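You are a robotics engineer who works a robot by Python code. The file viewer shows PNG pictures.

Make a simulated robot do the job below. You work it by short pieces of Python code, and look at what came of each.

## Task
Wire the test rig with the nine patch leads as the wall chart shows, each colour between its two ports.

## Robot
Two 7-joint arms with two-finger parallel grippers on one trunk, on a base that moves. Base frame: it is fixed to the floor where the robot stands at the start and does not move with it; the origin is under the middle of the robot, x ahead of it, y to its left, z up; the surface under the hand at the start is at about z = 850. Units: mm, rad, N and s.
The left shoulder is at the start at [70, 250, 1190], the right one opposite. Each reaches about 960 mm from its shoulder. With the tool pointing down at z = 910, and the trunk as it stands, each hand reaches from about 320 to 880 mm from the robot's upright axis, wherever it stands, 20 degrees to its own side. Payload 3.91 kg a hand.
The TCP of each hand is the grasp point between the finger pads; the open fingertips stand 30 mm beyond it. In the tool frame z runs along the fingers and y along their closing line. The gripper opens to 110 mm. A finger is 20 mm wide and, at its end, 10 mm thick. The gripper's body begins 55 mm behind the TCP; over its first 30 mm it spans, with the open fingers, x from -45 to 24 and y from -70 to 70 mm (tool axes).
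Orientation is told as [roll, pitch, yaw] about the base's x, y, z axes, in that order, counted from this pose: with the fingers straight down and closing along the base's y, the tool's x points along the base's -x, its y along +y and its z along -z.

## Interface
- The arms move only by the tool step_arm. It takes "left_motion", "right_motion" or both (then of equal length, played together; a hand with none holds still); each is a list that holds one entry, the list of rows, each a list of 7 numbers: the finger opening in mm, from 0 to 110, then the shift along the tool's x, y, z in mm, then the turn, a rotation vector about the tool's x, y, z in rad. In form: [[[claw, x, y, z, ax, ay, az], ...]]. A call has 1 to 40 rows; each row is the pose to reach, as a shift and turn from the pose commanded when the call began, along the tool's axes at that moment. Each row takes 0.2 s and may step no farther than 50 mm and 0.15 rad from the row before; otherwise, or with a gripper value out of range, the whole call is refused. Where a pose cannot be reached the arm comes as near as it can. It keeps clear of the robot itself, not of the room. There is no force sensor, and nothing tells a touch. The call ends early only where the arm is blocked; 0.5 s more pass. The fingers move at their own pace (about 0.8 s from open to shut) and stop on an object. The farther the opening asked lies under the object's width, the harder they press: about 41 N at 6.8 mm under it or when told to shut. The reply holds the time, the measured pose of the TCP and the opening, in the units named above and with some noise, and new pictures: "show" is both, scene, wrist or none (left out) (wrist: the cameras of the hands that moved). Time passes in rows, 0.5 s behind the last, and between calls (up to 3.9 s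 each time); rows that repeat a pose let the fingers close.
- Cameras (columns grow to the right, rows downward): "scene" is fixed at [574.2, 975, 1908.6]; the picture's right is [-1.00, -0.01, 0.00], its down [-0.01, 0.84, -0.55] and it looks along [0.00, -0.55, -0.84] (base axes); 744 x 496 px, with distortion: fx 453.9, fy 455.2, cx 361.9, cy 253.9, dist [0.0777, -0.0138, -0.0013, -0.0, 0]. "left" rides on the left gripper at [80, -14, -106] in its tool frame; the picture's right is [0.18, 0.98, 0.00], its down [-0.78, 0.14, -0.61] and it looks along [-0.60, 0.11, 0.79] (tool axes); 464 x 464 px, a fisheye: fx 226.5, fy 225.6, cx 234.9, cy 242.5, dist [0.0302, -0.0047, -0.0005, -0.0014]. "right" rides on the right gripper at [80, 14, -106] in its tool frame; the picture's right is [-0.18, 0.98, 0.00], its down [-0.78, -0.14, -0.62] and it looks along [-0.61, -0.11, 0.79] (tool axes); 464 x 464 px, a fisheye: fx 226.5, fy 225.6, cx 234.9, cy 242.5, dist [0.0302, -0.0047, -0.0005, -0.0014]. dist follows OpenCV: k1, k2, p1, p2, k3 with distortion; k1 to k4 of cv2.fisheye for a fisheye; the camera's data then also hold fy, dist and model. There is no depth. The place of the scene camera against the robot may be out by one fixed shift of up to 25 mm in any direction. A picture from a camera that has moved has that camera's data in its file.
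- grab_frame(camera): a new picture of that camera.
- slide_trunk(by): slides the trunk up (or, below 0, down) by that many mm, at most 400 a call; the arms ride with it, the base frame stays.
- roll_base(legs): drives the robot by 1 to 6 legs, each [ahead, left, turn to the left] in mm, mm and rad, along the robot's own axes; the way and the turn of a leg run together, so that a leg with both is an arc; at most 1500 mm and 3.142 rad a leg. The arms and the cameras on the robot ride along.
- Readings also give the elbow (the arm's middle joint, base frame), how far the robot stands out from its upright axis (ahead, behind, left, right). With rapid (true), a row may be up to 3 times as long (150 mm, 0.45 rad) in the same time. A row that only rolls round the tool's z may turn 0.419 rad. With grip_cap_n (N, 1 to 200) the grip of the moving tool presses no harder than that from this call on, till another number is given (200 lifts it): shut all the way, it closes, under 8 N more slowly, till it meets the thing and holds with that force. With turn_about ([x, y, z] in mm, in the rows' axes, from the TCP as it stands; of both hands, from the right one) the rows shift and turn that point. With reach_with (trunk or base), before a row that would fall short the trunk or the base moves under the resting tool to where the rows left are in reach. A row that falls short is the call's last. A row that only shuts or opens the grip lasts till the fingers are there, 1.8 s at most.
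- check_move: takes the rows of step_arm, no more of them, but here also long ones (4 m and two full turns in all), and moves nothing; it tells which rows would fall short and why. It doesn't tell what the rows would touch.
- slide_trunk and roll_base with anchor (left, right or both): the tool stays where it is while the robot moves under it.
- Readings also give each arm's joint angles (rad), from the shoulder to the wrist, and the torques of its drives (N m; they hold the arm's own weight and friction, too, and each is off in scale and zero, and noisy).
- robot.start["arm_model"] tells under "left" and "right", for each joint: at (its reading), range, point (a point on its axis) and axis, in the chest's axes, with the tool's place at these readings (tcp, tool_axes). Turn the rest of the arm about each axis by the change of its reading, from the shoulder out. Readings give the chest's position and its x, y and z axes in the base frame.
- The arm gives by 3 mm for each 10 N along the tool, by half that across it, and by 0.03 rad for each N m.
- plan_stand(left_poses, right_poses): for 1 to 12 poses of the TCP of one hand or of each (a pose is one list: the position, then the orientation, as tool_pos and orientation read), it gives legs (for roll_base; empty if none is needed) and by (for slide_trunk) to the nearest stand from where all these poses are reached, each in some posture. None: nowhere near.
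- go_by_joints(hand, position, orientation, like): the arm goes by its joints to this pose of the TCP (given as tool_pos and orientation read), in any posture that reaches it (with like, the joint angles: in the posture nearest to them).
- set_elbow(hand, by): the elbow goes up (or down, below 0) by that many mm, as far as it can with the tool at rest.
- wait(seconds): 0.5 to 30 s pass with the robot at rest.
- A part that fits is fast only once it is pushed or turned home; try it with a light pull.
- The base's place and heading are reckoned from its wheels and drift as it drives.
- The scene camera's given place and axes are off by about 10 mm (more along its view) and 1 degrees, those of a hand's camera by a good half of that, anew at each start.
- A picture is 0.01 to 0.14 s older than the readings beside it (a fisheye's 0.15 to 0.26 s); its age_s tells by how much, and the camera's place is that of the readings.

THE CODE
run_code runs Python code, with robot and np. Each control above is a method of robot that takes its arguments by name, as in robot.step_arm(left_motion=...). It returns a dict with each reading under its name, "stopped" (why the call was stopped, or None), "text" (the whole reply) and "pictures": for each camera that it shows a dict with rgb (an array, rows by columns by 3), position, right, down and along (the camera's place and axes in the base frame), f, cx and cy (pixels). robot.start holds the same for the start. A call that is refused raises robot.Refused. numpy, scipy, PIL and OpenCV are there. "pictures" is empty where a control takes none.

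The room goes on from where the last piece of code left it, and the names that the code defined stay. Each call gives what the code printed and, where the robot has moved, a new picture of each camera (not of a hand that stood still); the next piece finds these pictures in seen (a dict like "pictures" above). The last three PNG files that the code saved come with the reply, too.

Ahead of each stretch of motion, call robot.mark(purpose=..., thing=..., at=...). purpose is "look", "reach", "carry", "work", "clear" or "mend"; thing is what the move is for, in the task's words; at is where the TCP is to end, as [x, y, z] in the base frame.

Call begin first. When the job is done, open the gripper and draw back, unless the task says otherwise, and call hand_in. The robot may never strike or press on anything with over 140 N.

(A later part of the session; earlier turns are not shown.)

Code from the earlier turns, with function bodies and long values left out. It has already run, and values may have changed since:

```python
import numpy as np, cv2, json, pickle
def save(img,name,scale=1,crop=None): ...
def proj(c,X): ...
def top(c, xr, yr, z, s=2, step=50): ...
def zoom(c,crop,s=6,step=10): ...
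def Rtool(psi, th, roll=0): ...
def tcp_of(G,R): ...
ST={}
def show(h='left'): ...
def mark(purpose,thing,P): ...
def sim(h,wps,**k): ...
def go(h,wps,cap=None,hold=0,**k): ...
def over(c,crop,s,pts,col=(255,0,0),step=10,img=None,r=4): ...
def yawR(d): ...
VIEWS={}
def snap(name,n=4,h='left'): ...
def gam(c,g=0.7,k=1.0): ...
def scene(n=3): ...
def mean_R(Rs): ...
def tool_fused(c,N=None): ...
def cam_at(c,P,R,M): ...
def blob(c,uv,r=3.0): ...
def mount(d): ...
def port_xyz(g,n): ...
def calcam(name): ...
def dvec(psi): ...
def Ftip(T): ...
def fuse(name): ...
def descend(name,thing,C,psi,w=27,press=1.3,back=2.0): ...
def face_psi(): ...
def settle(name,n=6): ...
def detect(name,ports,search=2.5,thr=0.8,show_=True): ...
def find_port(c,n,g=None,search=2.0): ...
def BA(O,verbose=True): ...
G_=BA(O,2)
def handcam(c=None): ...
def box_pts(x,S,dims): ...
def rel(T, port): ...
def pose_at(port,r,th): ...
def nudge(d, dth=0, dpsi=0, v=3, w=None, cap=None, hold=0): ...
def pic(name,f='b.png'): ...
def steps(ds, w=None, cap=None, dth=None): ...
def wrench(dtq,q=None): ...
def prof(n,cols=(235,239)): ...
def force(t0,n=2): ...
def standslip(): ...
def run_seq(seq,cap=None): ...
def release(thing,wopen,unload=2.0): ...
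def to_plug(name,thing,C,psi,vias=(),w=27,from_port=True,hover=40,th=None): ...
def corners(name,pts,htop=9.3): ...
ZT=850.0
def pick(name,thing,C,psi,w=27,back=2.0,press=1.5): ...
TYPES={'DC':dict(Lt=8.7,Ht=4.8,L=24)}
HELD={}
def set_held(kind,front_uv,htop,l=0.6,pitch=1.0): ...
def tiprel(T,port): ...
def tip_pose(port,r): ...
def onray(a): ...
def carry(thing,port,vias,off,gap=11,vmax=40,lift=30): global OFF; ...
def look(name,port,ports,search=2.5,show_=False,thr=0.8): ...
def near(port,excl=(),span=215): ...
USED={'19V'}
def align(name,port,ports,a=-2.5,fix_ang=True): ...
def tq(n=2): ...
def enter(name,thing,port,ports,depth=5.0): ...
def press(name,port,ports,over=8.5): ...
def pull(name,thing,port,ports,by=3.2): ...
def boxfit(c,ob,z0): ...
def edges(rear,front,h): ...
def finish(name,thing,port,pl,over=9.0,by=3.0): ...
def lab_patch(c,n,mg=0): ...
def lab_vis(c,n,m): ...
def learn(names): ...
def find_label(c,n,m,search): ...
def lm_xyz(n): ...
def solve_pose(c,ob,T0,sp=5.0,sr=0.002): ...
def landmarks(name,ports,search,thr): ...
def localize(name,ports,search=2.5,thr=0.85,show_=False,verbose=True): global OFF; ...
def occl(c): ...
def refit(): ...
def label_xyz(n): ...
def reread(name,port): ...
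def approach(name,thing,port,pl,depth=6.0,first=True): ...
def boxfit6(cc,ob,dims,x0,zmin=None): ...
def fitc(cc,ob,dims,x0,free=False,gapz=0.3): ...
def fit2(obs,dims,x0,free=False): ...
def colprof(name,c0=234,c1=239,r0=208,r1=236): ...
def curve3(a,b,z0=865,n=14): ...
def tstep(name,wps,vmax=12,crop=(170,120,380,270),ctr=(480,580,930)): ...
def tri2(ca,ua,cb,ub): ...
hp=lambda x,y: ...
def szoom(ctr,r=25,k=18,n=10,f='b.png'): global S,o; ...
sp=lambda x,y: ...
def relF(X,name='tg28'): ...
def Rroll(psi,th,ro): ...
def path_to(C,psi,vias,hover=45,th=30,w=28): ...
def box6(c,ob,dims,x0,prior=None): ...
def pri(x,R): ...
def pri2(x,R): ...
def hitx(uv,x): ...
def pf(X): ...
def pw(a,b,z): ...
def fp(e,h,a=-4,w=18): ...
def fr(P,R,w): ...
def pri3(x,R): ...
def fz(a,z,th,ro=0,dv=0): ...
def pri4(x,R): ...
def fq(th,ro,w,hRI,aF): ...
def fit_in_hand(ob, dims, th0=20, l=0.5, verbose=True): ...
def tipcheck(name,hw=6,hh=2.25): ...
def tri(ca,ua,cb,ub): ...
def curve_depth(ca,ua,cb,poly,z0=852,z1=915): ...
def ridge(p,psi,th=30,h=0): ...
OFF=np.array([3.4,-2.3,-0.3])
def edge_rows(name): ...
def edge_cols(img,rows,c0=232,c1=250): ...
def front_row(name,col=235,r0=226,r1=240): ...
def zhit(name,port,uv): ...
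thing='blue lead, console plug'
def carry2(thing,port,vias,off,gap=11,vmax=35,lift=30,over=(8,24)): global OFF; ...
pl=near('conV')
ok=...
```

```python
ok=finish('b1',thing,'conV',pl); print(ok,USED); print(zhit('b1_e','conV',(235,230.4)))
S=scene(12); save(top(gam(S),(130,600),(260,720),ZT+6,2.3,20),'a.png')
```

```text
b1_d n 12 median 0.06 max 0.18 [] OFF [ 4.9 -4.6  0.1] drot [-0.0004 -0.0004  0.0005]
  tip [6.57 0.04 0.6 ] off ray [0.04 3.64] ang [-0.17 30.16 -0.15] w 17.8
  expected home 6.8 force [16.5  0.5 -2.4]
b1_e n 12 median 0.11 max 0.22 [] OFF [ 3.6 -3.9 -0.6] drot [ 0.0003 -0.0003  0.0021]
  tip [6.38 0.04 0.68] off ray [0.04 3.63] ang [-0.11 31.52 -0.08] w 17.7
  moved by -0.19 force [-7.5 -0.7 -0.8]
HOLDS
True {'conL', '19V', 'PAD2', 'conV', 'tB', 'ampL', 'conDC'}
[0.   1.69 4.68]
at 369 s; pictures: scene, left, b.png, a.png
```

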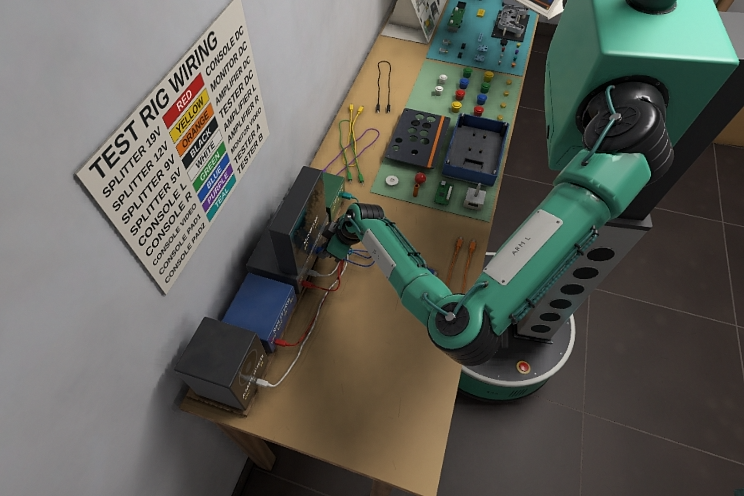

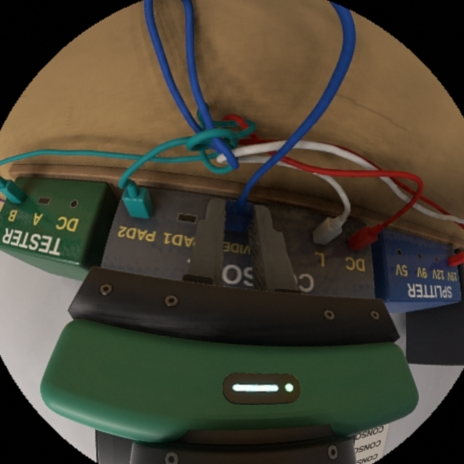

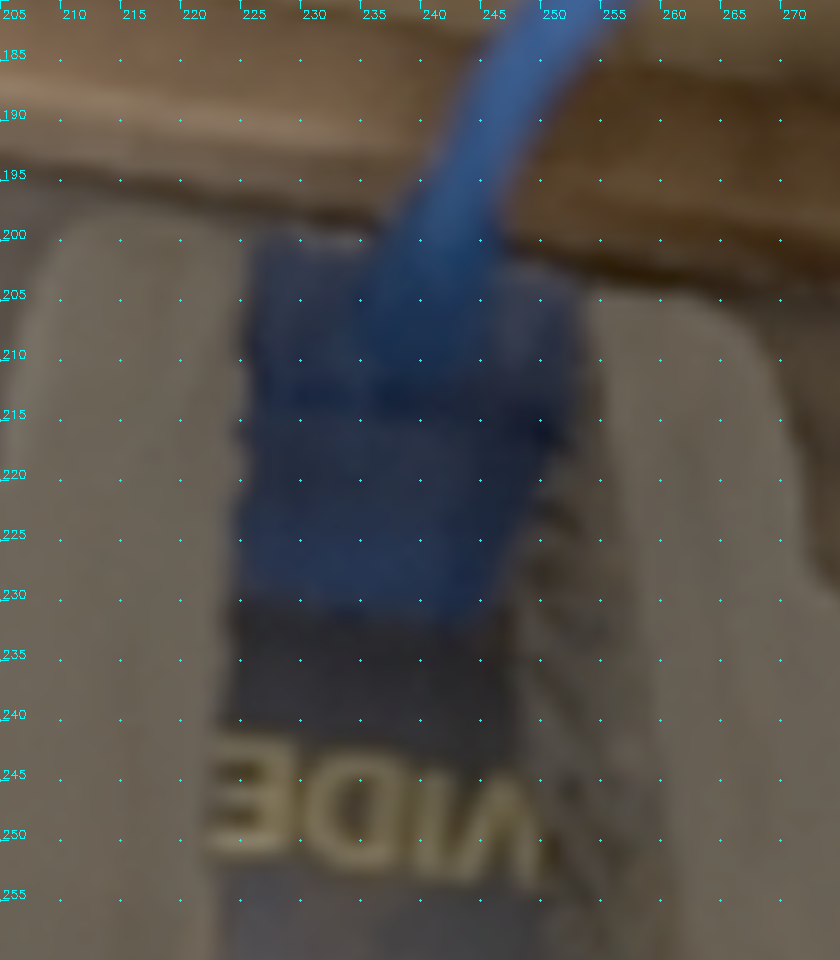

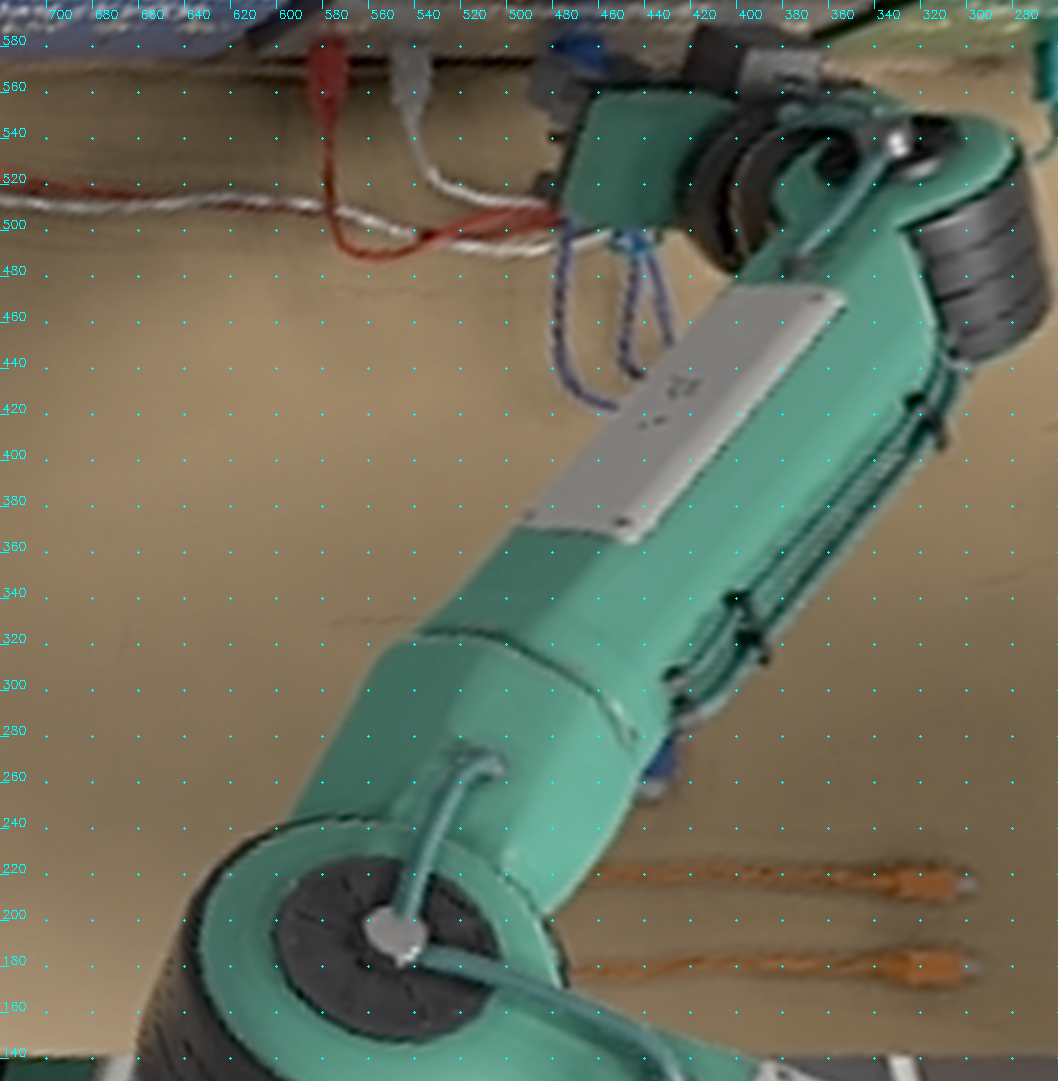

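```python
release(thing,27)
thing='orange lead, amplifier plug'
c=to_plug('o1',thing,(217,316),-90,vias=[((470,460,975),-15),((320,380,960),-60)],w=24,hover=40)
```

```text
sim rows 18 q end [ 0.62  1.05 -1.54  2.36  0.87 -0.88 -0.42] min margin 0.10 err 0.0
left t 374.2 P [217.1 334.4 922. ] G [217.2 319.4 896.1] psi,th,roll [-89.78  30.14   0.1 ] w 24.2 q [ 0.9   1.03 -1.86  2.37  0.81 -0.77 -0.27] el [ 134.  772. 1206.] chest z 1350.0
at 375 s; pictures: scene, left, b.png
```

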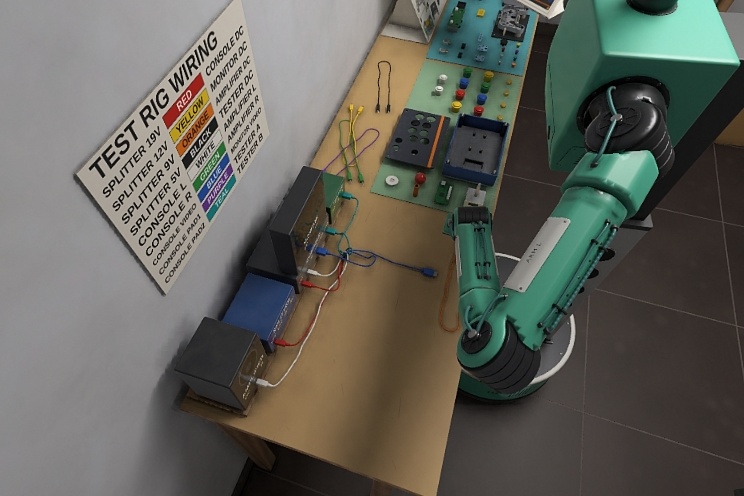

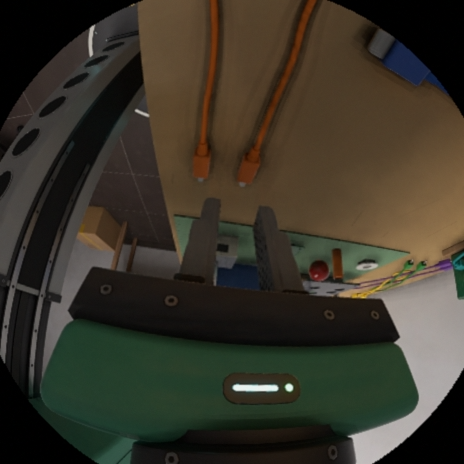

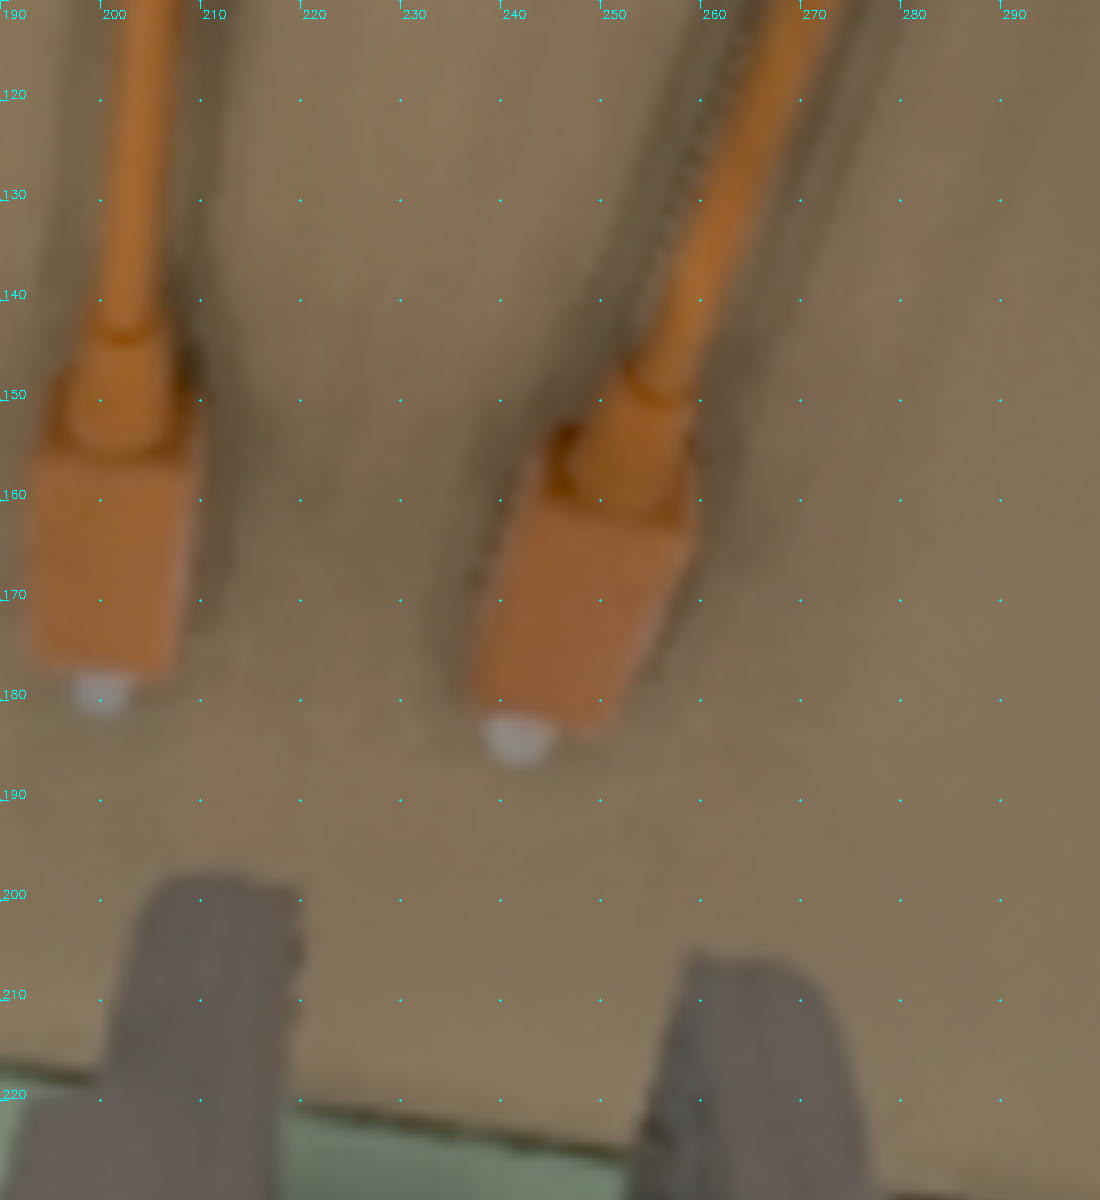

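```python
C,psi=corners('o1_pre',[(243.3,160.2),(259.5,163.3),(236.7,180.7),(250.5,183.5)],9)
C2,psi2=corners('o1_pre',[(193,155.5),(209.5,157),(192.7,176.5),(207.3,178)],9)
pick('o1',thing,C,psi,w=23)
print(colprof('o1_grip').round(0))
for n in ('red1_down','red1_grip','red2_down','red2_grip'): print(n,colprof(n,r0=206,r1=238).round(0).astype(int).tolist())
```

```text
C [221.8 320.7 859. ] psi -91.6 L 25.4 W 11.9 11.5
C [186. 318. 859.] psi -90.1 L 25.2 W 12.0 12.0
left t 376.2 P [222.3 338.4 881.7] G [221.8 323.3 855.8] psi,th,roll [-91.79  30.14   0.1 ] w 23.2 q [ 0.87  0.99 -1.88  2.25  0.83 -0.7  -0.36] el [ 142.  762. 1192.] chest z 1350.0
F cmd [221.83 322.72 853.5 ] F meas [221.49 322.28 855.4 ] [-91.75  30.14   0.01] [ 9.34  8.77  3.37  3.69 -0.22 -0.32  0.16]
grip [221.72 322.01 854.35] [-91.76  30.25  -0.06] w 10.5
[34. 33. 31. 25. 24. 30. 41. 49. 50. 50. 50. 50. 52. 51. 51. 51. 51. 51. 53. 54. 55. 58. 62. 61. 59. 59. 59. 59.]
red1_down [29, 30, 30, 31, 31, 29, 32, 38, 43, 47, 48, 48, 49, 49, 50, 50, 51, 52, 53, 54, 54, 54, 54, 64, 80, 75, 72, 72, 72, 73, 75, 76]
red1_grip [23, 23, 23, 23, 23, 21, 17, 18, 26, 36, 42, 43, 44, 45, 46, 46, 47, 47, 48, 49, 50, 50, 50, 57, 69, 77, 73, 69, 69, 70, 71, 71]
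red2_down [23, 22, 23, 27, 32, 38, 42, 44, 44, 44, 45, 46, 47, 49, 49, 49, 49, 50, 50, 49, 54, 75, 83, 76, 66, 65, 66, 68, 69, 70, 71, 71]
red2_grip [22, 21, 20, 19, 17, 24, 32, 38, 40, 41, 41, 42, 42, 43, 43, 43, 42, 43, 45, 45, 45, 51, 64, 72, 65, 63, 64, 65, 66, 67, 68, 68]
at 377 s; pictures: scene, left, a.png
```

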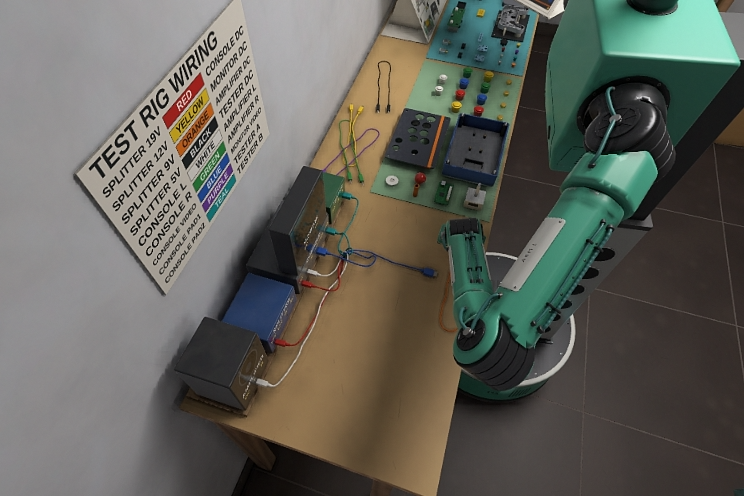

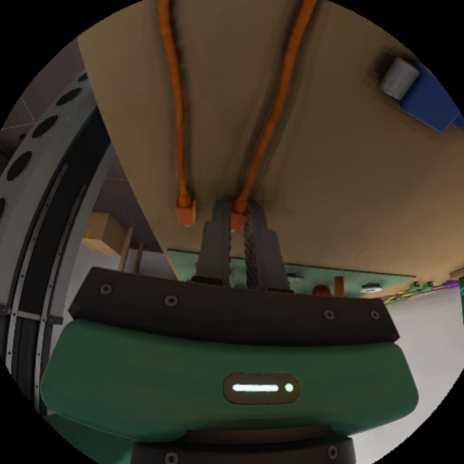

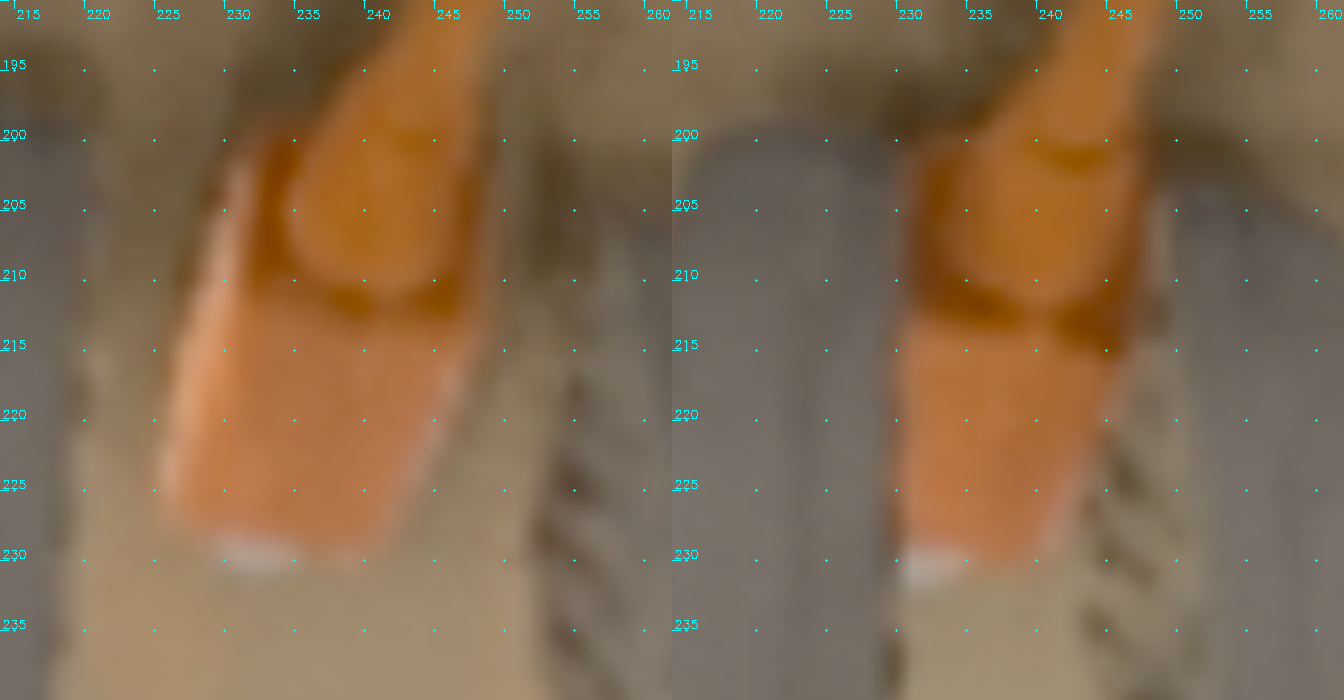

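```python
for n in [n for n in VIEWS if n.startswith('red1')]:
    if n in G_['T']: print(n,VIEWS[n]['t'],rel(G_['T'][n],'19V'))
last=[n for n in VIEWS if n.startswith('red1')][-1]
cs=calcam('w4_g'); P19=port_xyz(G_,'19V')
pts=[P19+[a,b,z] for a in(0,-24.5) for b in(-5.8,5.8) for z in(-4.7,4.7)]
p=proj(cs,pts); o_=p.mean(0).round().astype(int)
save(over(gam(VIEWS['w4_g'],0.55,1.2),(o_[0]-28,o_[1]-22,o_[0]+28,o_[1]+22),16,p,step=5),'a.png')
save(zoom(gam(VIEWS[last],0.55,1.2),(205,180,275,260),12,5),'b.png'); print(last)
```

```text
red1_pre 28.0 (array([-304.77, -314.46,    6.86]), array([-76.48,  29.94,  -0.27]))
red1_a 35.1 (array([-32.62,   5.41,  -1.  ]), array([ 0.07, 30.25,  0.1 ]))
red1_b 36.6 (array([-27.37,   1.16,  -1.33]), array([ 0.16, 30.73,  0.04]))
red1_c 37.9 (array([-24.91,  -0.76,   0.74]), array([ 0.07, 30.9 ,  0.02]))
red1_c0 38.4 (array([-24.9 ,  -0.76,   0.75]), array([ 0.07, 30.91,  0.02]))
red1_c1 38.9 (array([-24.89,  -0.76,   0.73]), array([ 0.07, 30.91,  0.01]))
red1_c2 39.4 (array([-24.89,  -0.76,   0.74]), array([ 0.07, 30.91,  0.01]))
red1_d 41.1 (array([-23.16,  -0.51,   0.82]), array([ 0.  , 30.89, -0.08]))
red1_e 42.7 (array([-22.3 ,  -0.64,   0.67]), array([-0.09, 30.98, -0.06]))
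red1_f 44.1 (array([-18.52,  -0.65,   0.79]), array([-0.07, 31.03, -0.07]))
red1_g 45.7 (array([-18.02,  -0.62,   1.21]), array([-0.11, 29.92, -0.13]))
red1_h 47.0 (array([-17.93,  -0.67,   1.38]), array([ 0.01, 29.4 ,  0.  ]))
red1_i 48.7 (array([-18.2 ,  -0.72,   0.7 ]), array([ 0.07, 31.27, -0.02]))
red1_open 49.5 (array([-17.17,  -1.1 ,  -1.51]), array([ 0.08, 31.21, -0.01]))
red1_open
at 377 s; pictures: a.png, b.png
```

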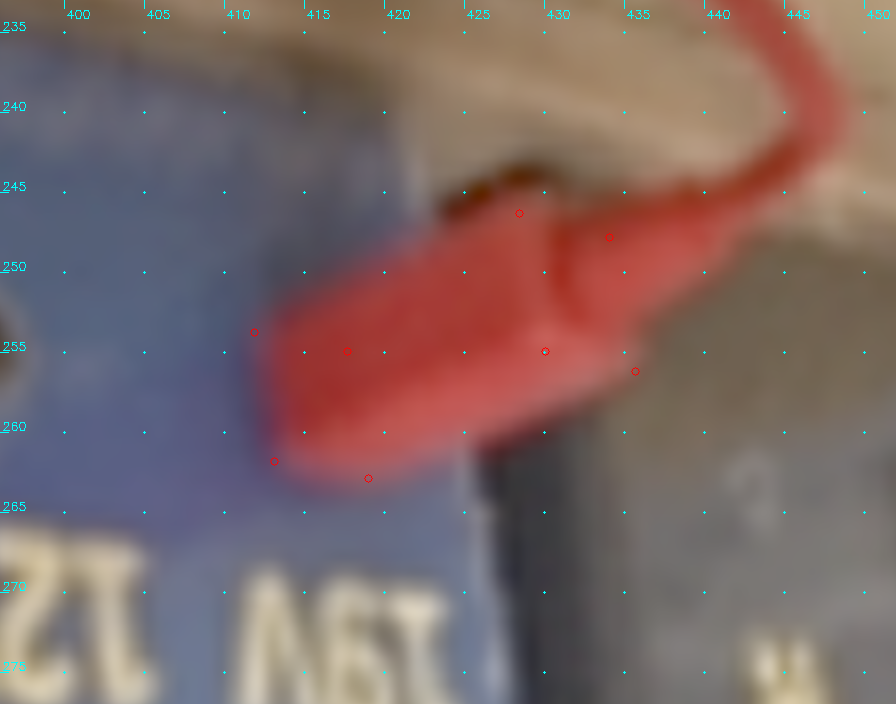

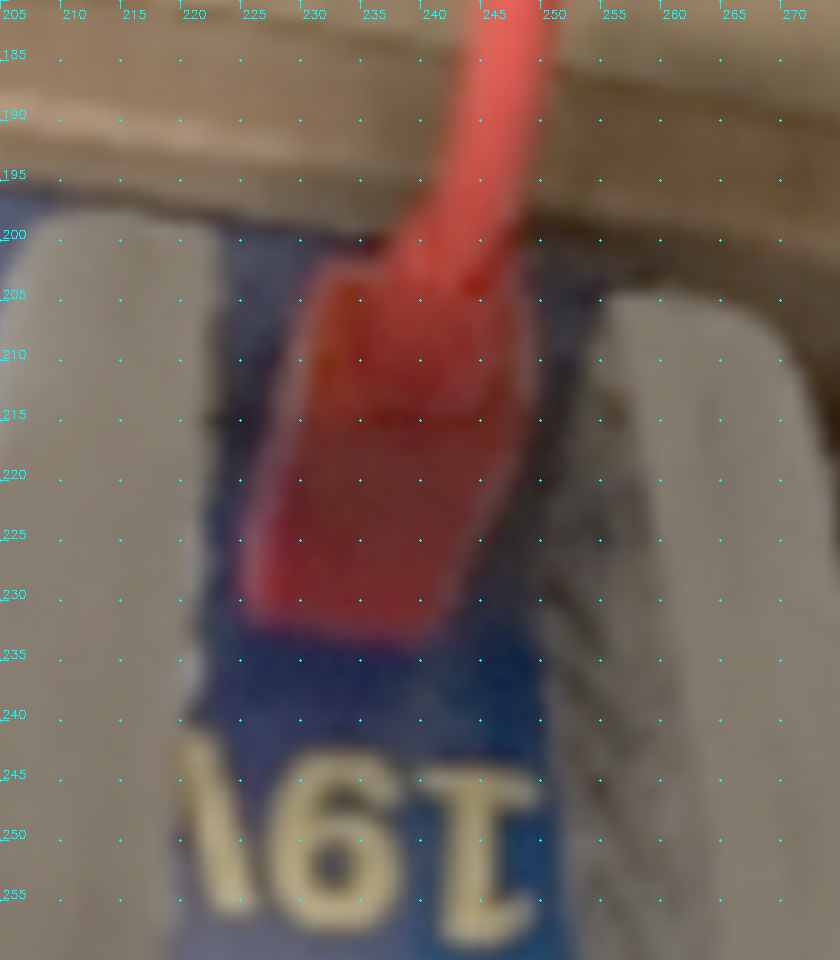

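```python
set_held('DC',(236,229.9),3.5,pitch=1)
fuse('o1_grip')
carry2(thing,'ampDC',[((275,375,965),-65),((300,600,990),-25),((305,830,985),5),((320,955,965),15),((440,945,945),8)],(3.5,7.5,0),over=(25,12))
pl=near('ampDC'); r=look('o1_a','ampDC',pl,5,True); pic('o1_a')
S=scene(8); save(top(gam(S),(130,640),(300,980),ZT+6,1.7,40),'a.png')
```

```text
shoulder a 17.2 tip [25.86  0.6  -1.45] slope 0.47
sim rows 33 q end [ 0.73  1.1  -1.01  1.05  1.58 -0.7  -0.39] min margin 0.06 err 0.0
left t 384.2 P [526.8 891.6 917.3] G [542.3 891.9 891.6] psi,th,roll [ 0.32 30.94  0.44] w 10.5 q [ 1.04  1.16 -1.54  1.09  1.81 -0.55 -0.39] el [ 113.  794. 1261.] chest z 1350.0
o1_a n 8 median 0.06 max 0.11 [] OFF [2.7 7.4 0.4] drot [-0.0002  0.0004  0.0001]
  tip [-9.66  0.32  5.89] off ray [0.32 1.37] ang [-0.1  30.96  0.42] w 10.5
at 385 s; pictures: scene, left, ports.png, b.png, a.png
```

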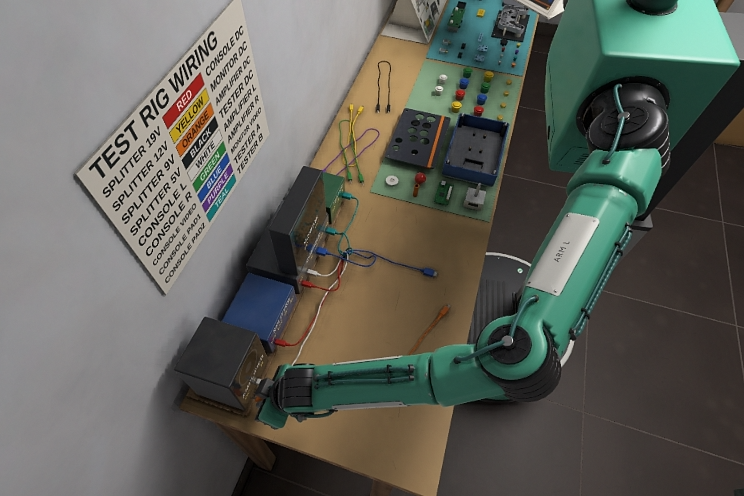

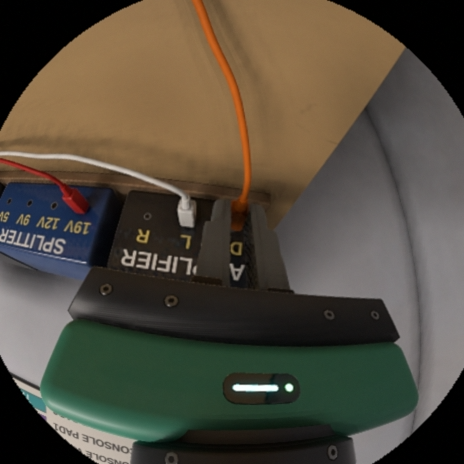

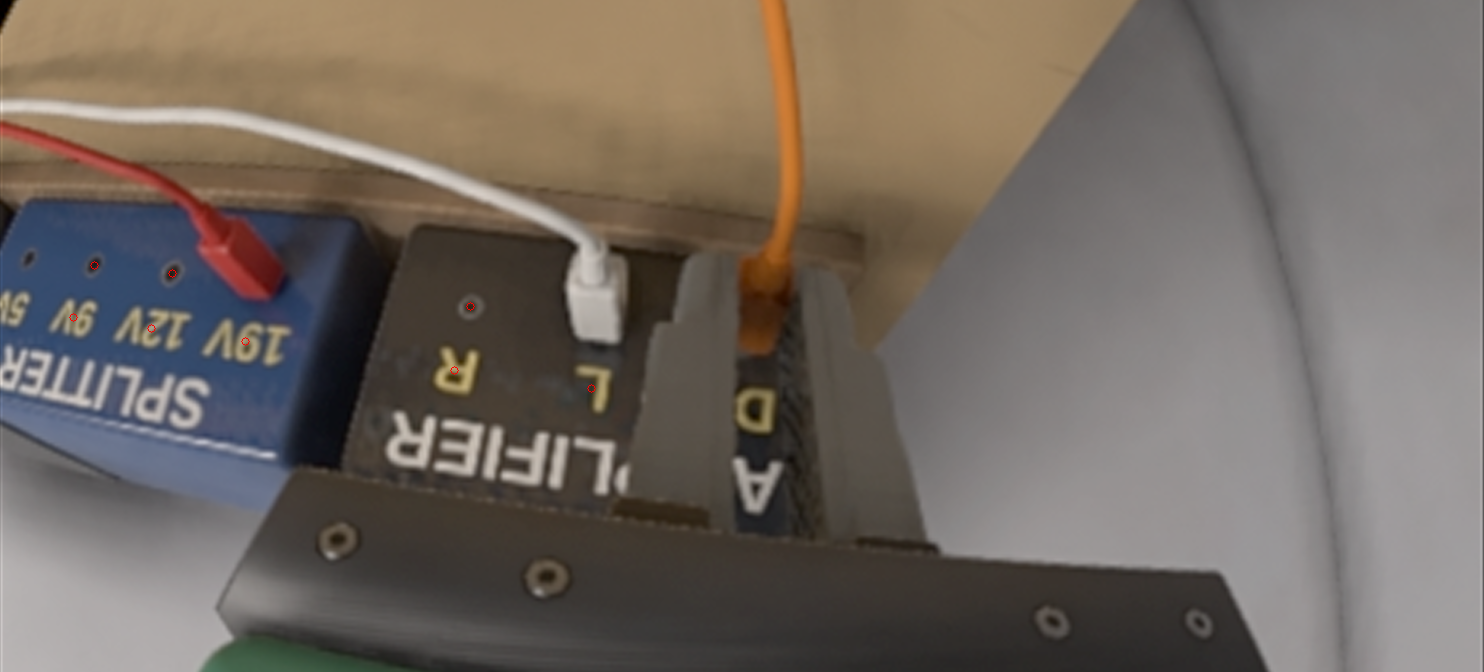

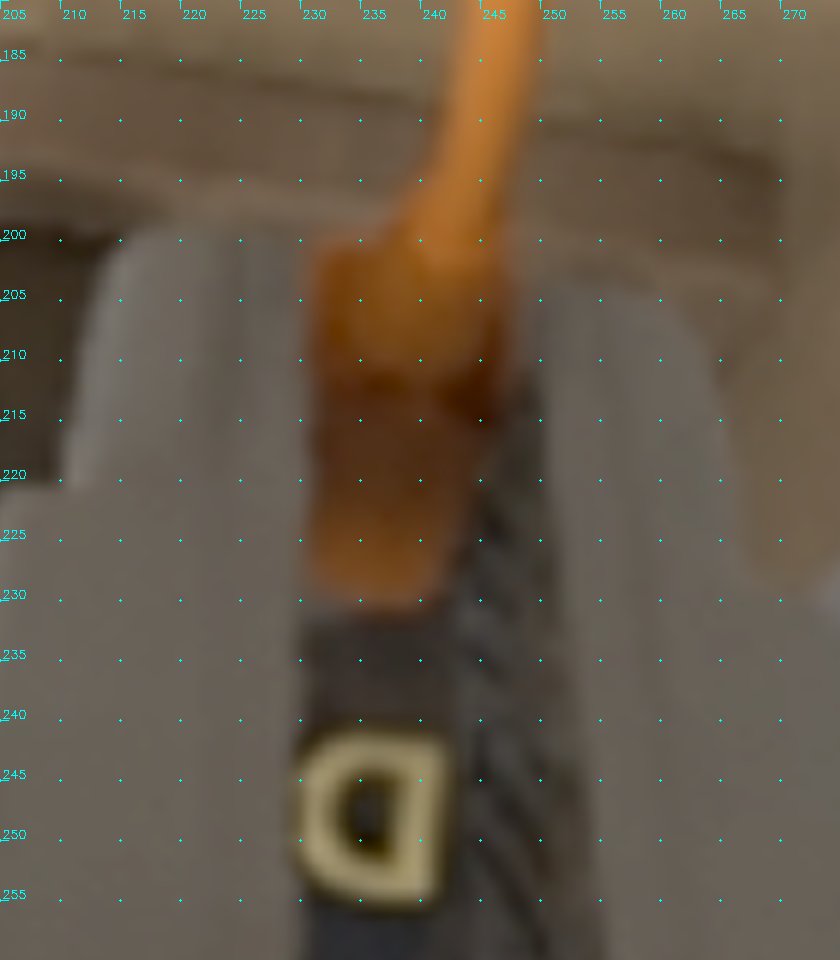

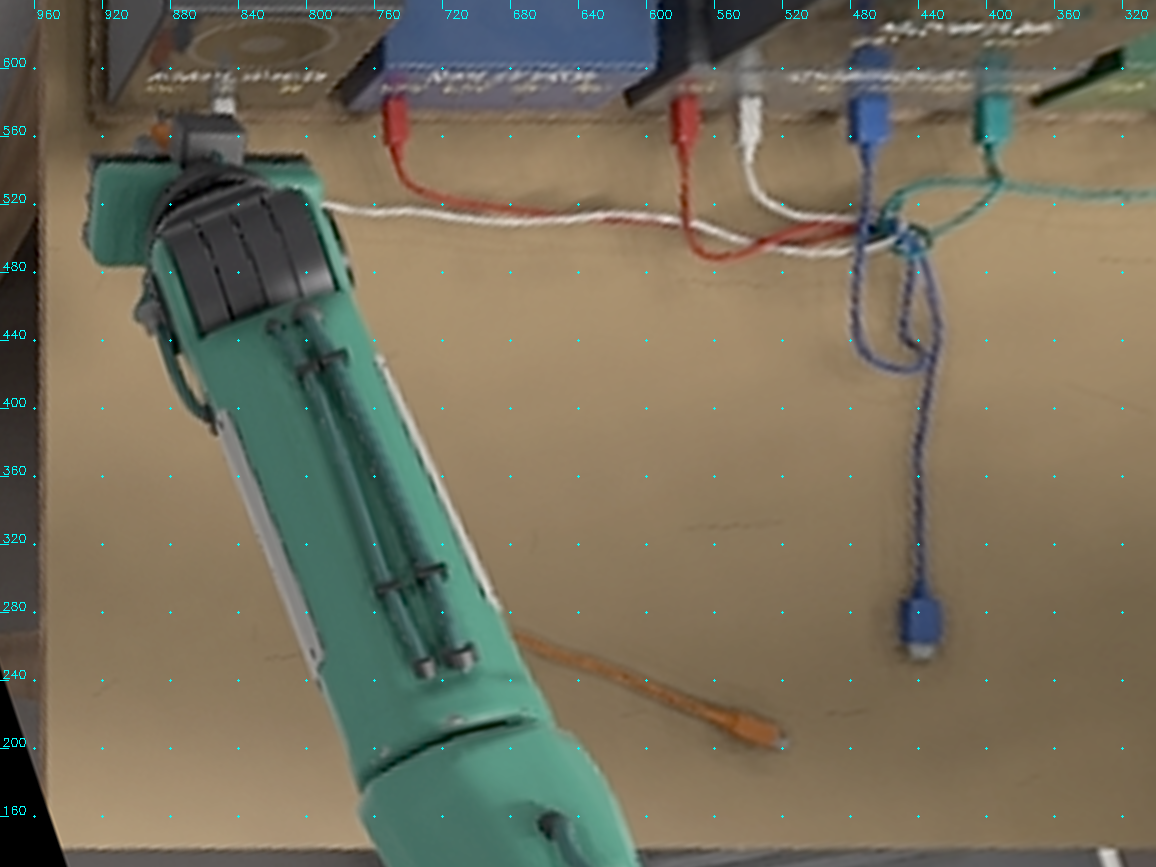

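```python
set_held('DC',(236,230.2),3.5,pitch=1); reread('o1_a','ampDC')
def plug_in(name,thing,port,pl,over=9.0):
    ok=approach(name,thing,port,pl,6.0)
    r=HELD['r']; true=r[0]+max(r[2],0)/HELD['slope']
    if ok and true>2.4 and r[0]>1.2: ok=finish(name,thing,port,pl,over=over)
    else: print('not entered?',true); ok=False
    print(ok,USED); return ok
ok=plug_in('o1',thing,'ampDC',pl)
```

```text
shoulder a 17.7 tip [26.38  0.6  -1.45] slope 0.47
[-9.15  0.32  5.9 ] [-0.1  30.96  0.42]
o1_b n 7 median 0.05 max 0.06 [] OFF [ 2.4  8.5 -1. ] drot [0.0003 0.     0.0003]
  tip [-2.25 -0.38 -0.1 ] off ray [-0.38 -1.15] ang [-0.04 30.98  0.45] w 10.5
o1_b0 n 8 median 0.05 max 0.09 [] OFF [3.7 6.4 0.3] drot [ 0.0007  0.0003 -0.001 ]
  tip [-1.28  0.17  0.76] off ray [0.17 0.17] ang [-0.02 30.57  0.43] w 10.5
o1_c n 8 median 0.07 max 0.11 [] OFF [ 3.4  7.9 -0. ] drot [ 0.0016 -0.      0.0005]
  tip [3.07 0.13 0.57] off ray [0.13 2.  ] ang [-0.06 30.29  0.46] w 10.5
  force [ 7.   0.9 -2.6]
o1_d n 7 median 0.04 max 0.05 [] OFF [ 3.7  8.  -0.1] drot [0.0006 0.0001 0.0002]
  tip [8.55 0.13 0.5 ] off ray [0.13 4.48] ang [-0.1  29.97  0.43] w 10.5
  expected home 7.5 force [14.5  2.5 -2.2]
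depth not as expected, stop
False {'conL', '19V', 'PAD2', 'conV', 'tB', 'ampL', 'conDC'}
at 391 s; pictures: scene, left, b.png
```

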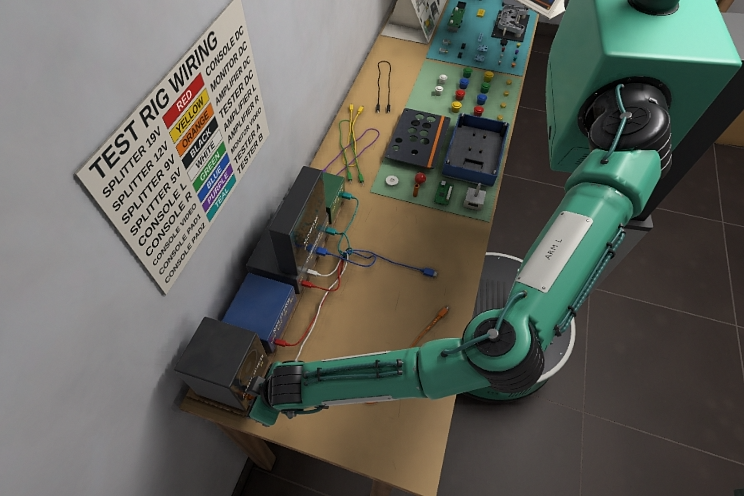

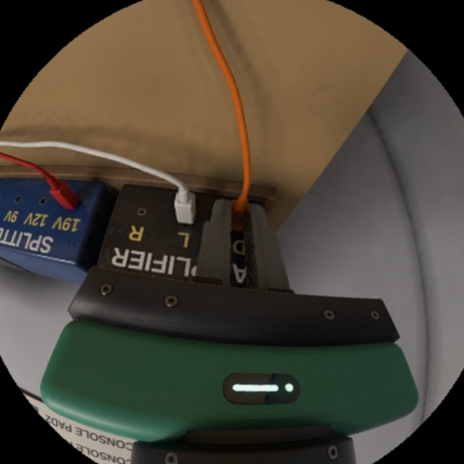

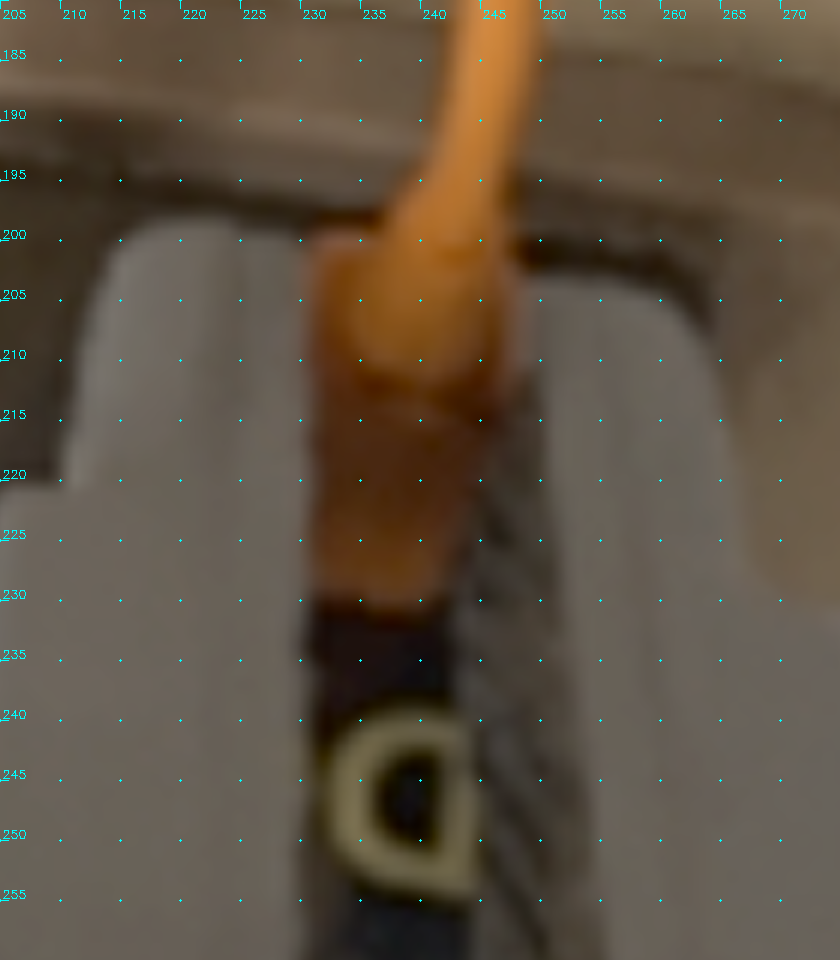

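```python
def finish(name,thing,port,pl,over=9.0,by=3.0):
    r=press(name+'_d',port,pl,over)
    if not(-1.6<r[0]-HELD['home_exp']<2.2): print('depth not as expected, stop'); pic(name+'_d'); return False
    r=pull(name+'_e',thing,port,pl,by); pic(name+'_e')
    ok=r[0]>HELD['home']-0.5
    if ok: USED.add(port)
    print('HOLDS' if ok else 'CAME LOOSE'); return ok
r=pull('o1_e',thing,'ampDC',pl,3.0); print(zhit('o1_e','ampDC',(235,230.1)))
if r[0]>HELD['home']-0.5: USED.add('ampDC')
S=scene(10); save(top(gam(S),(160,280),(470,610),ZT+6,7,10),'a.png')
```

```text
o1_e n 7 median 0.05 max 0.08 [] OFF [ 5.2  7.3 -0.5] drot [0.0007 0.0002 0.001 ]
  tip [ 9.   -0.01  0.39] off ray [-0.01  4.58] ang [-0.1  30.92  0.44] w 10.5
  moved by 0.45 force [-2.7 -0.9 -0.5]
[0.   1.41 5.36]
at 393 s; pictures: scene, a.png
```

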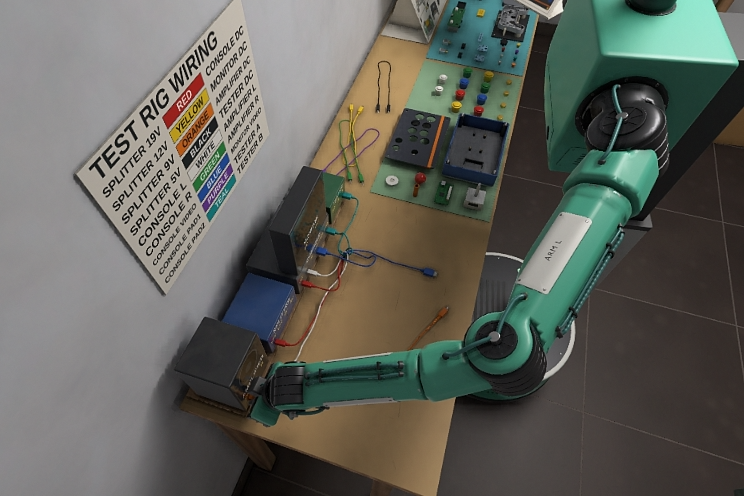

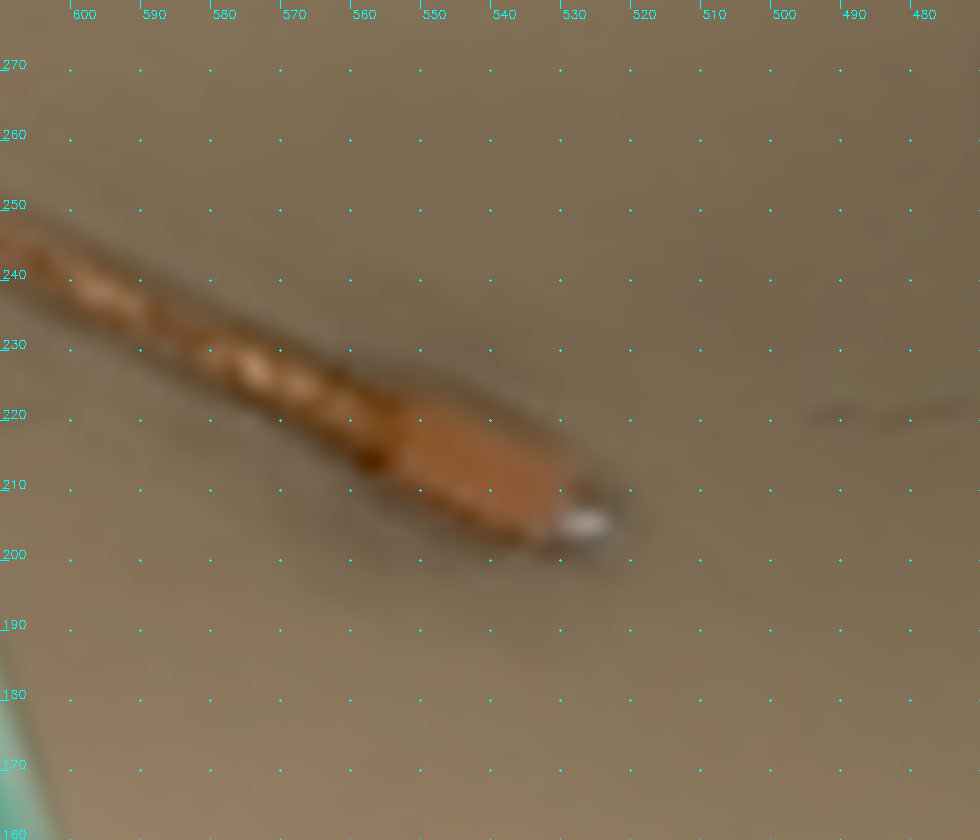

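```python
s=ST['left']
vias=[((440,830,975),-25),((290,660,965),-80)]
sim('left',path_to((213,543),-114,vias,hover=40,w=24))
```

```text
sim rows 21 q end [ 0.53  1.44 -1.28  2.08  1.66 -0.99 -1.71] min margin 0.41 err 0.0
at 393 s; pictures: none, as the robot has not moved
```

```python
release(thing,21)
thing='orange lead, splitter plug'
c=to_plug('o2',thing,(213,543),-114,vias=vias,w=24,hover=40)
```

```text
sim rows 21 q end [ 0.53  1.43 -1.28  2.07  1.67 -1.   -1.72] min margin 0.42 err 0.0
left t 398.6 P [217.5 556.9 917.4] G [211.4 543.2 891.4] psi,th,roll [-114.13   29.97    0.2 ] w 23.6 q [ 0.92  1.44 -1.7   2.09  1.69 -0.94 -1.72] el [   9.  812. 1304.] chest z 1348.0
at 399 s; pictures: scene, left, b.png
```

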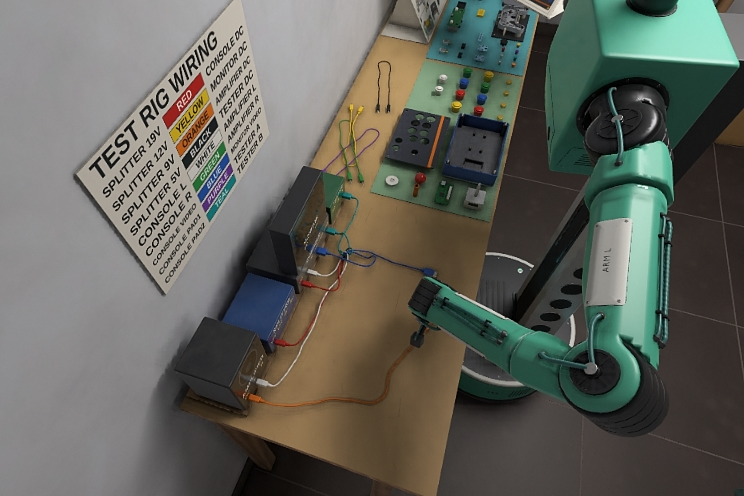

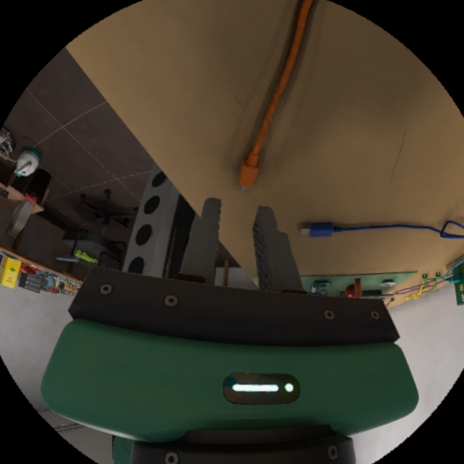

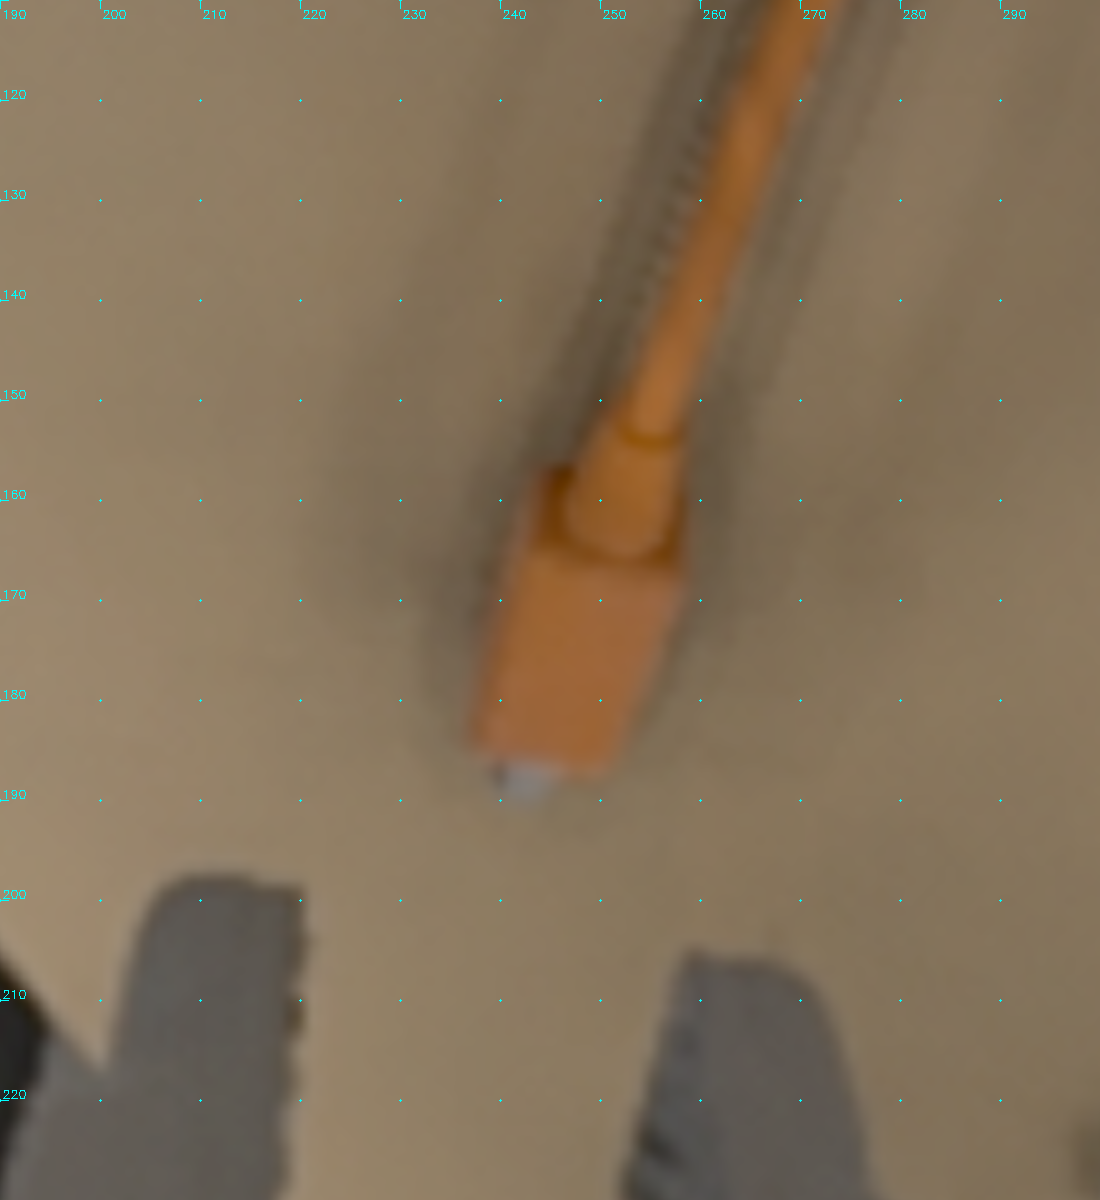

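```python
C,psi=corners('o2_pre',[(242.7,164.8),(258.5,167.5),(236.7,185.3),(250.5,187.7)],9)
pick('o2',thing,C,psi,w=23)
print(colprof('o2_grip').round(0))
```

```text
C [216.3 542.9 859. ] psi -114.5 L 25.4 W 11.4 11.3
left t 400.8 P [224.6 558.8 882.1] G [218.5 545.1 856.1] psi,th,roll [-114.19   29.97    0.1 ] w 23.6 q [ 0.87  1.38 -1.72  1.99  1.69 -0.88 -1.76] el [  25.  809. 1283.] chest z 1348.0
F cmd [217.17 544.74 853.5 ] F meas [217.8  546.14 855.52] [-114.22   30.03    0.08] [ 8.2  12.05  6.73  3.88  0.36  0.01  0.18]
grip [217.81 545.46 855.47] [-114.62   30.04    0.02] w 10.7
[36. 37. 36. 35. 28. 26. 32. 45. 52. 53. 52. 53. 54. 53. 52. 52. 53. 54. 55. 57. 57. 58. 61. 69. 70. 70. 70. 70.]
at 402 s; pictures: scene, left, a.png
```

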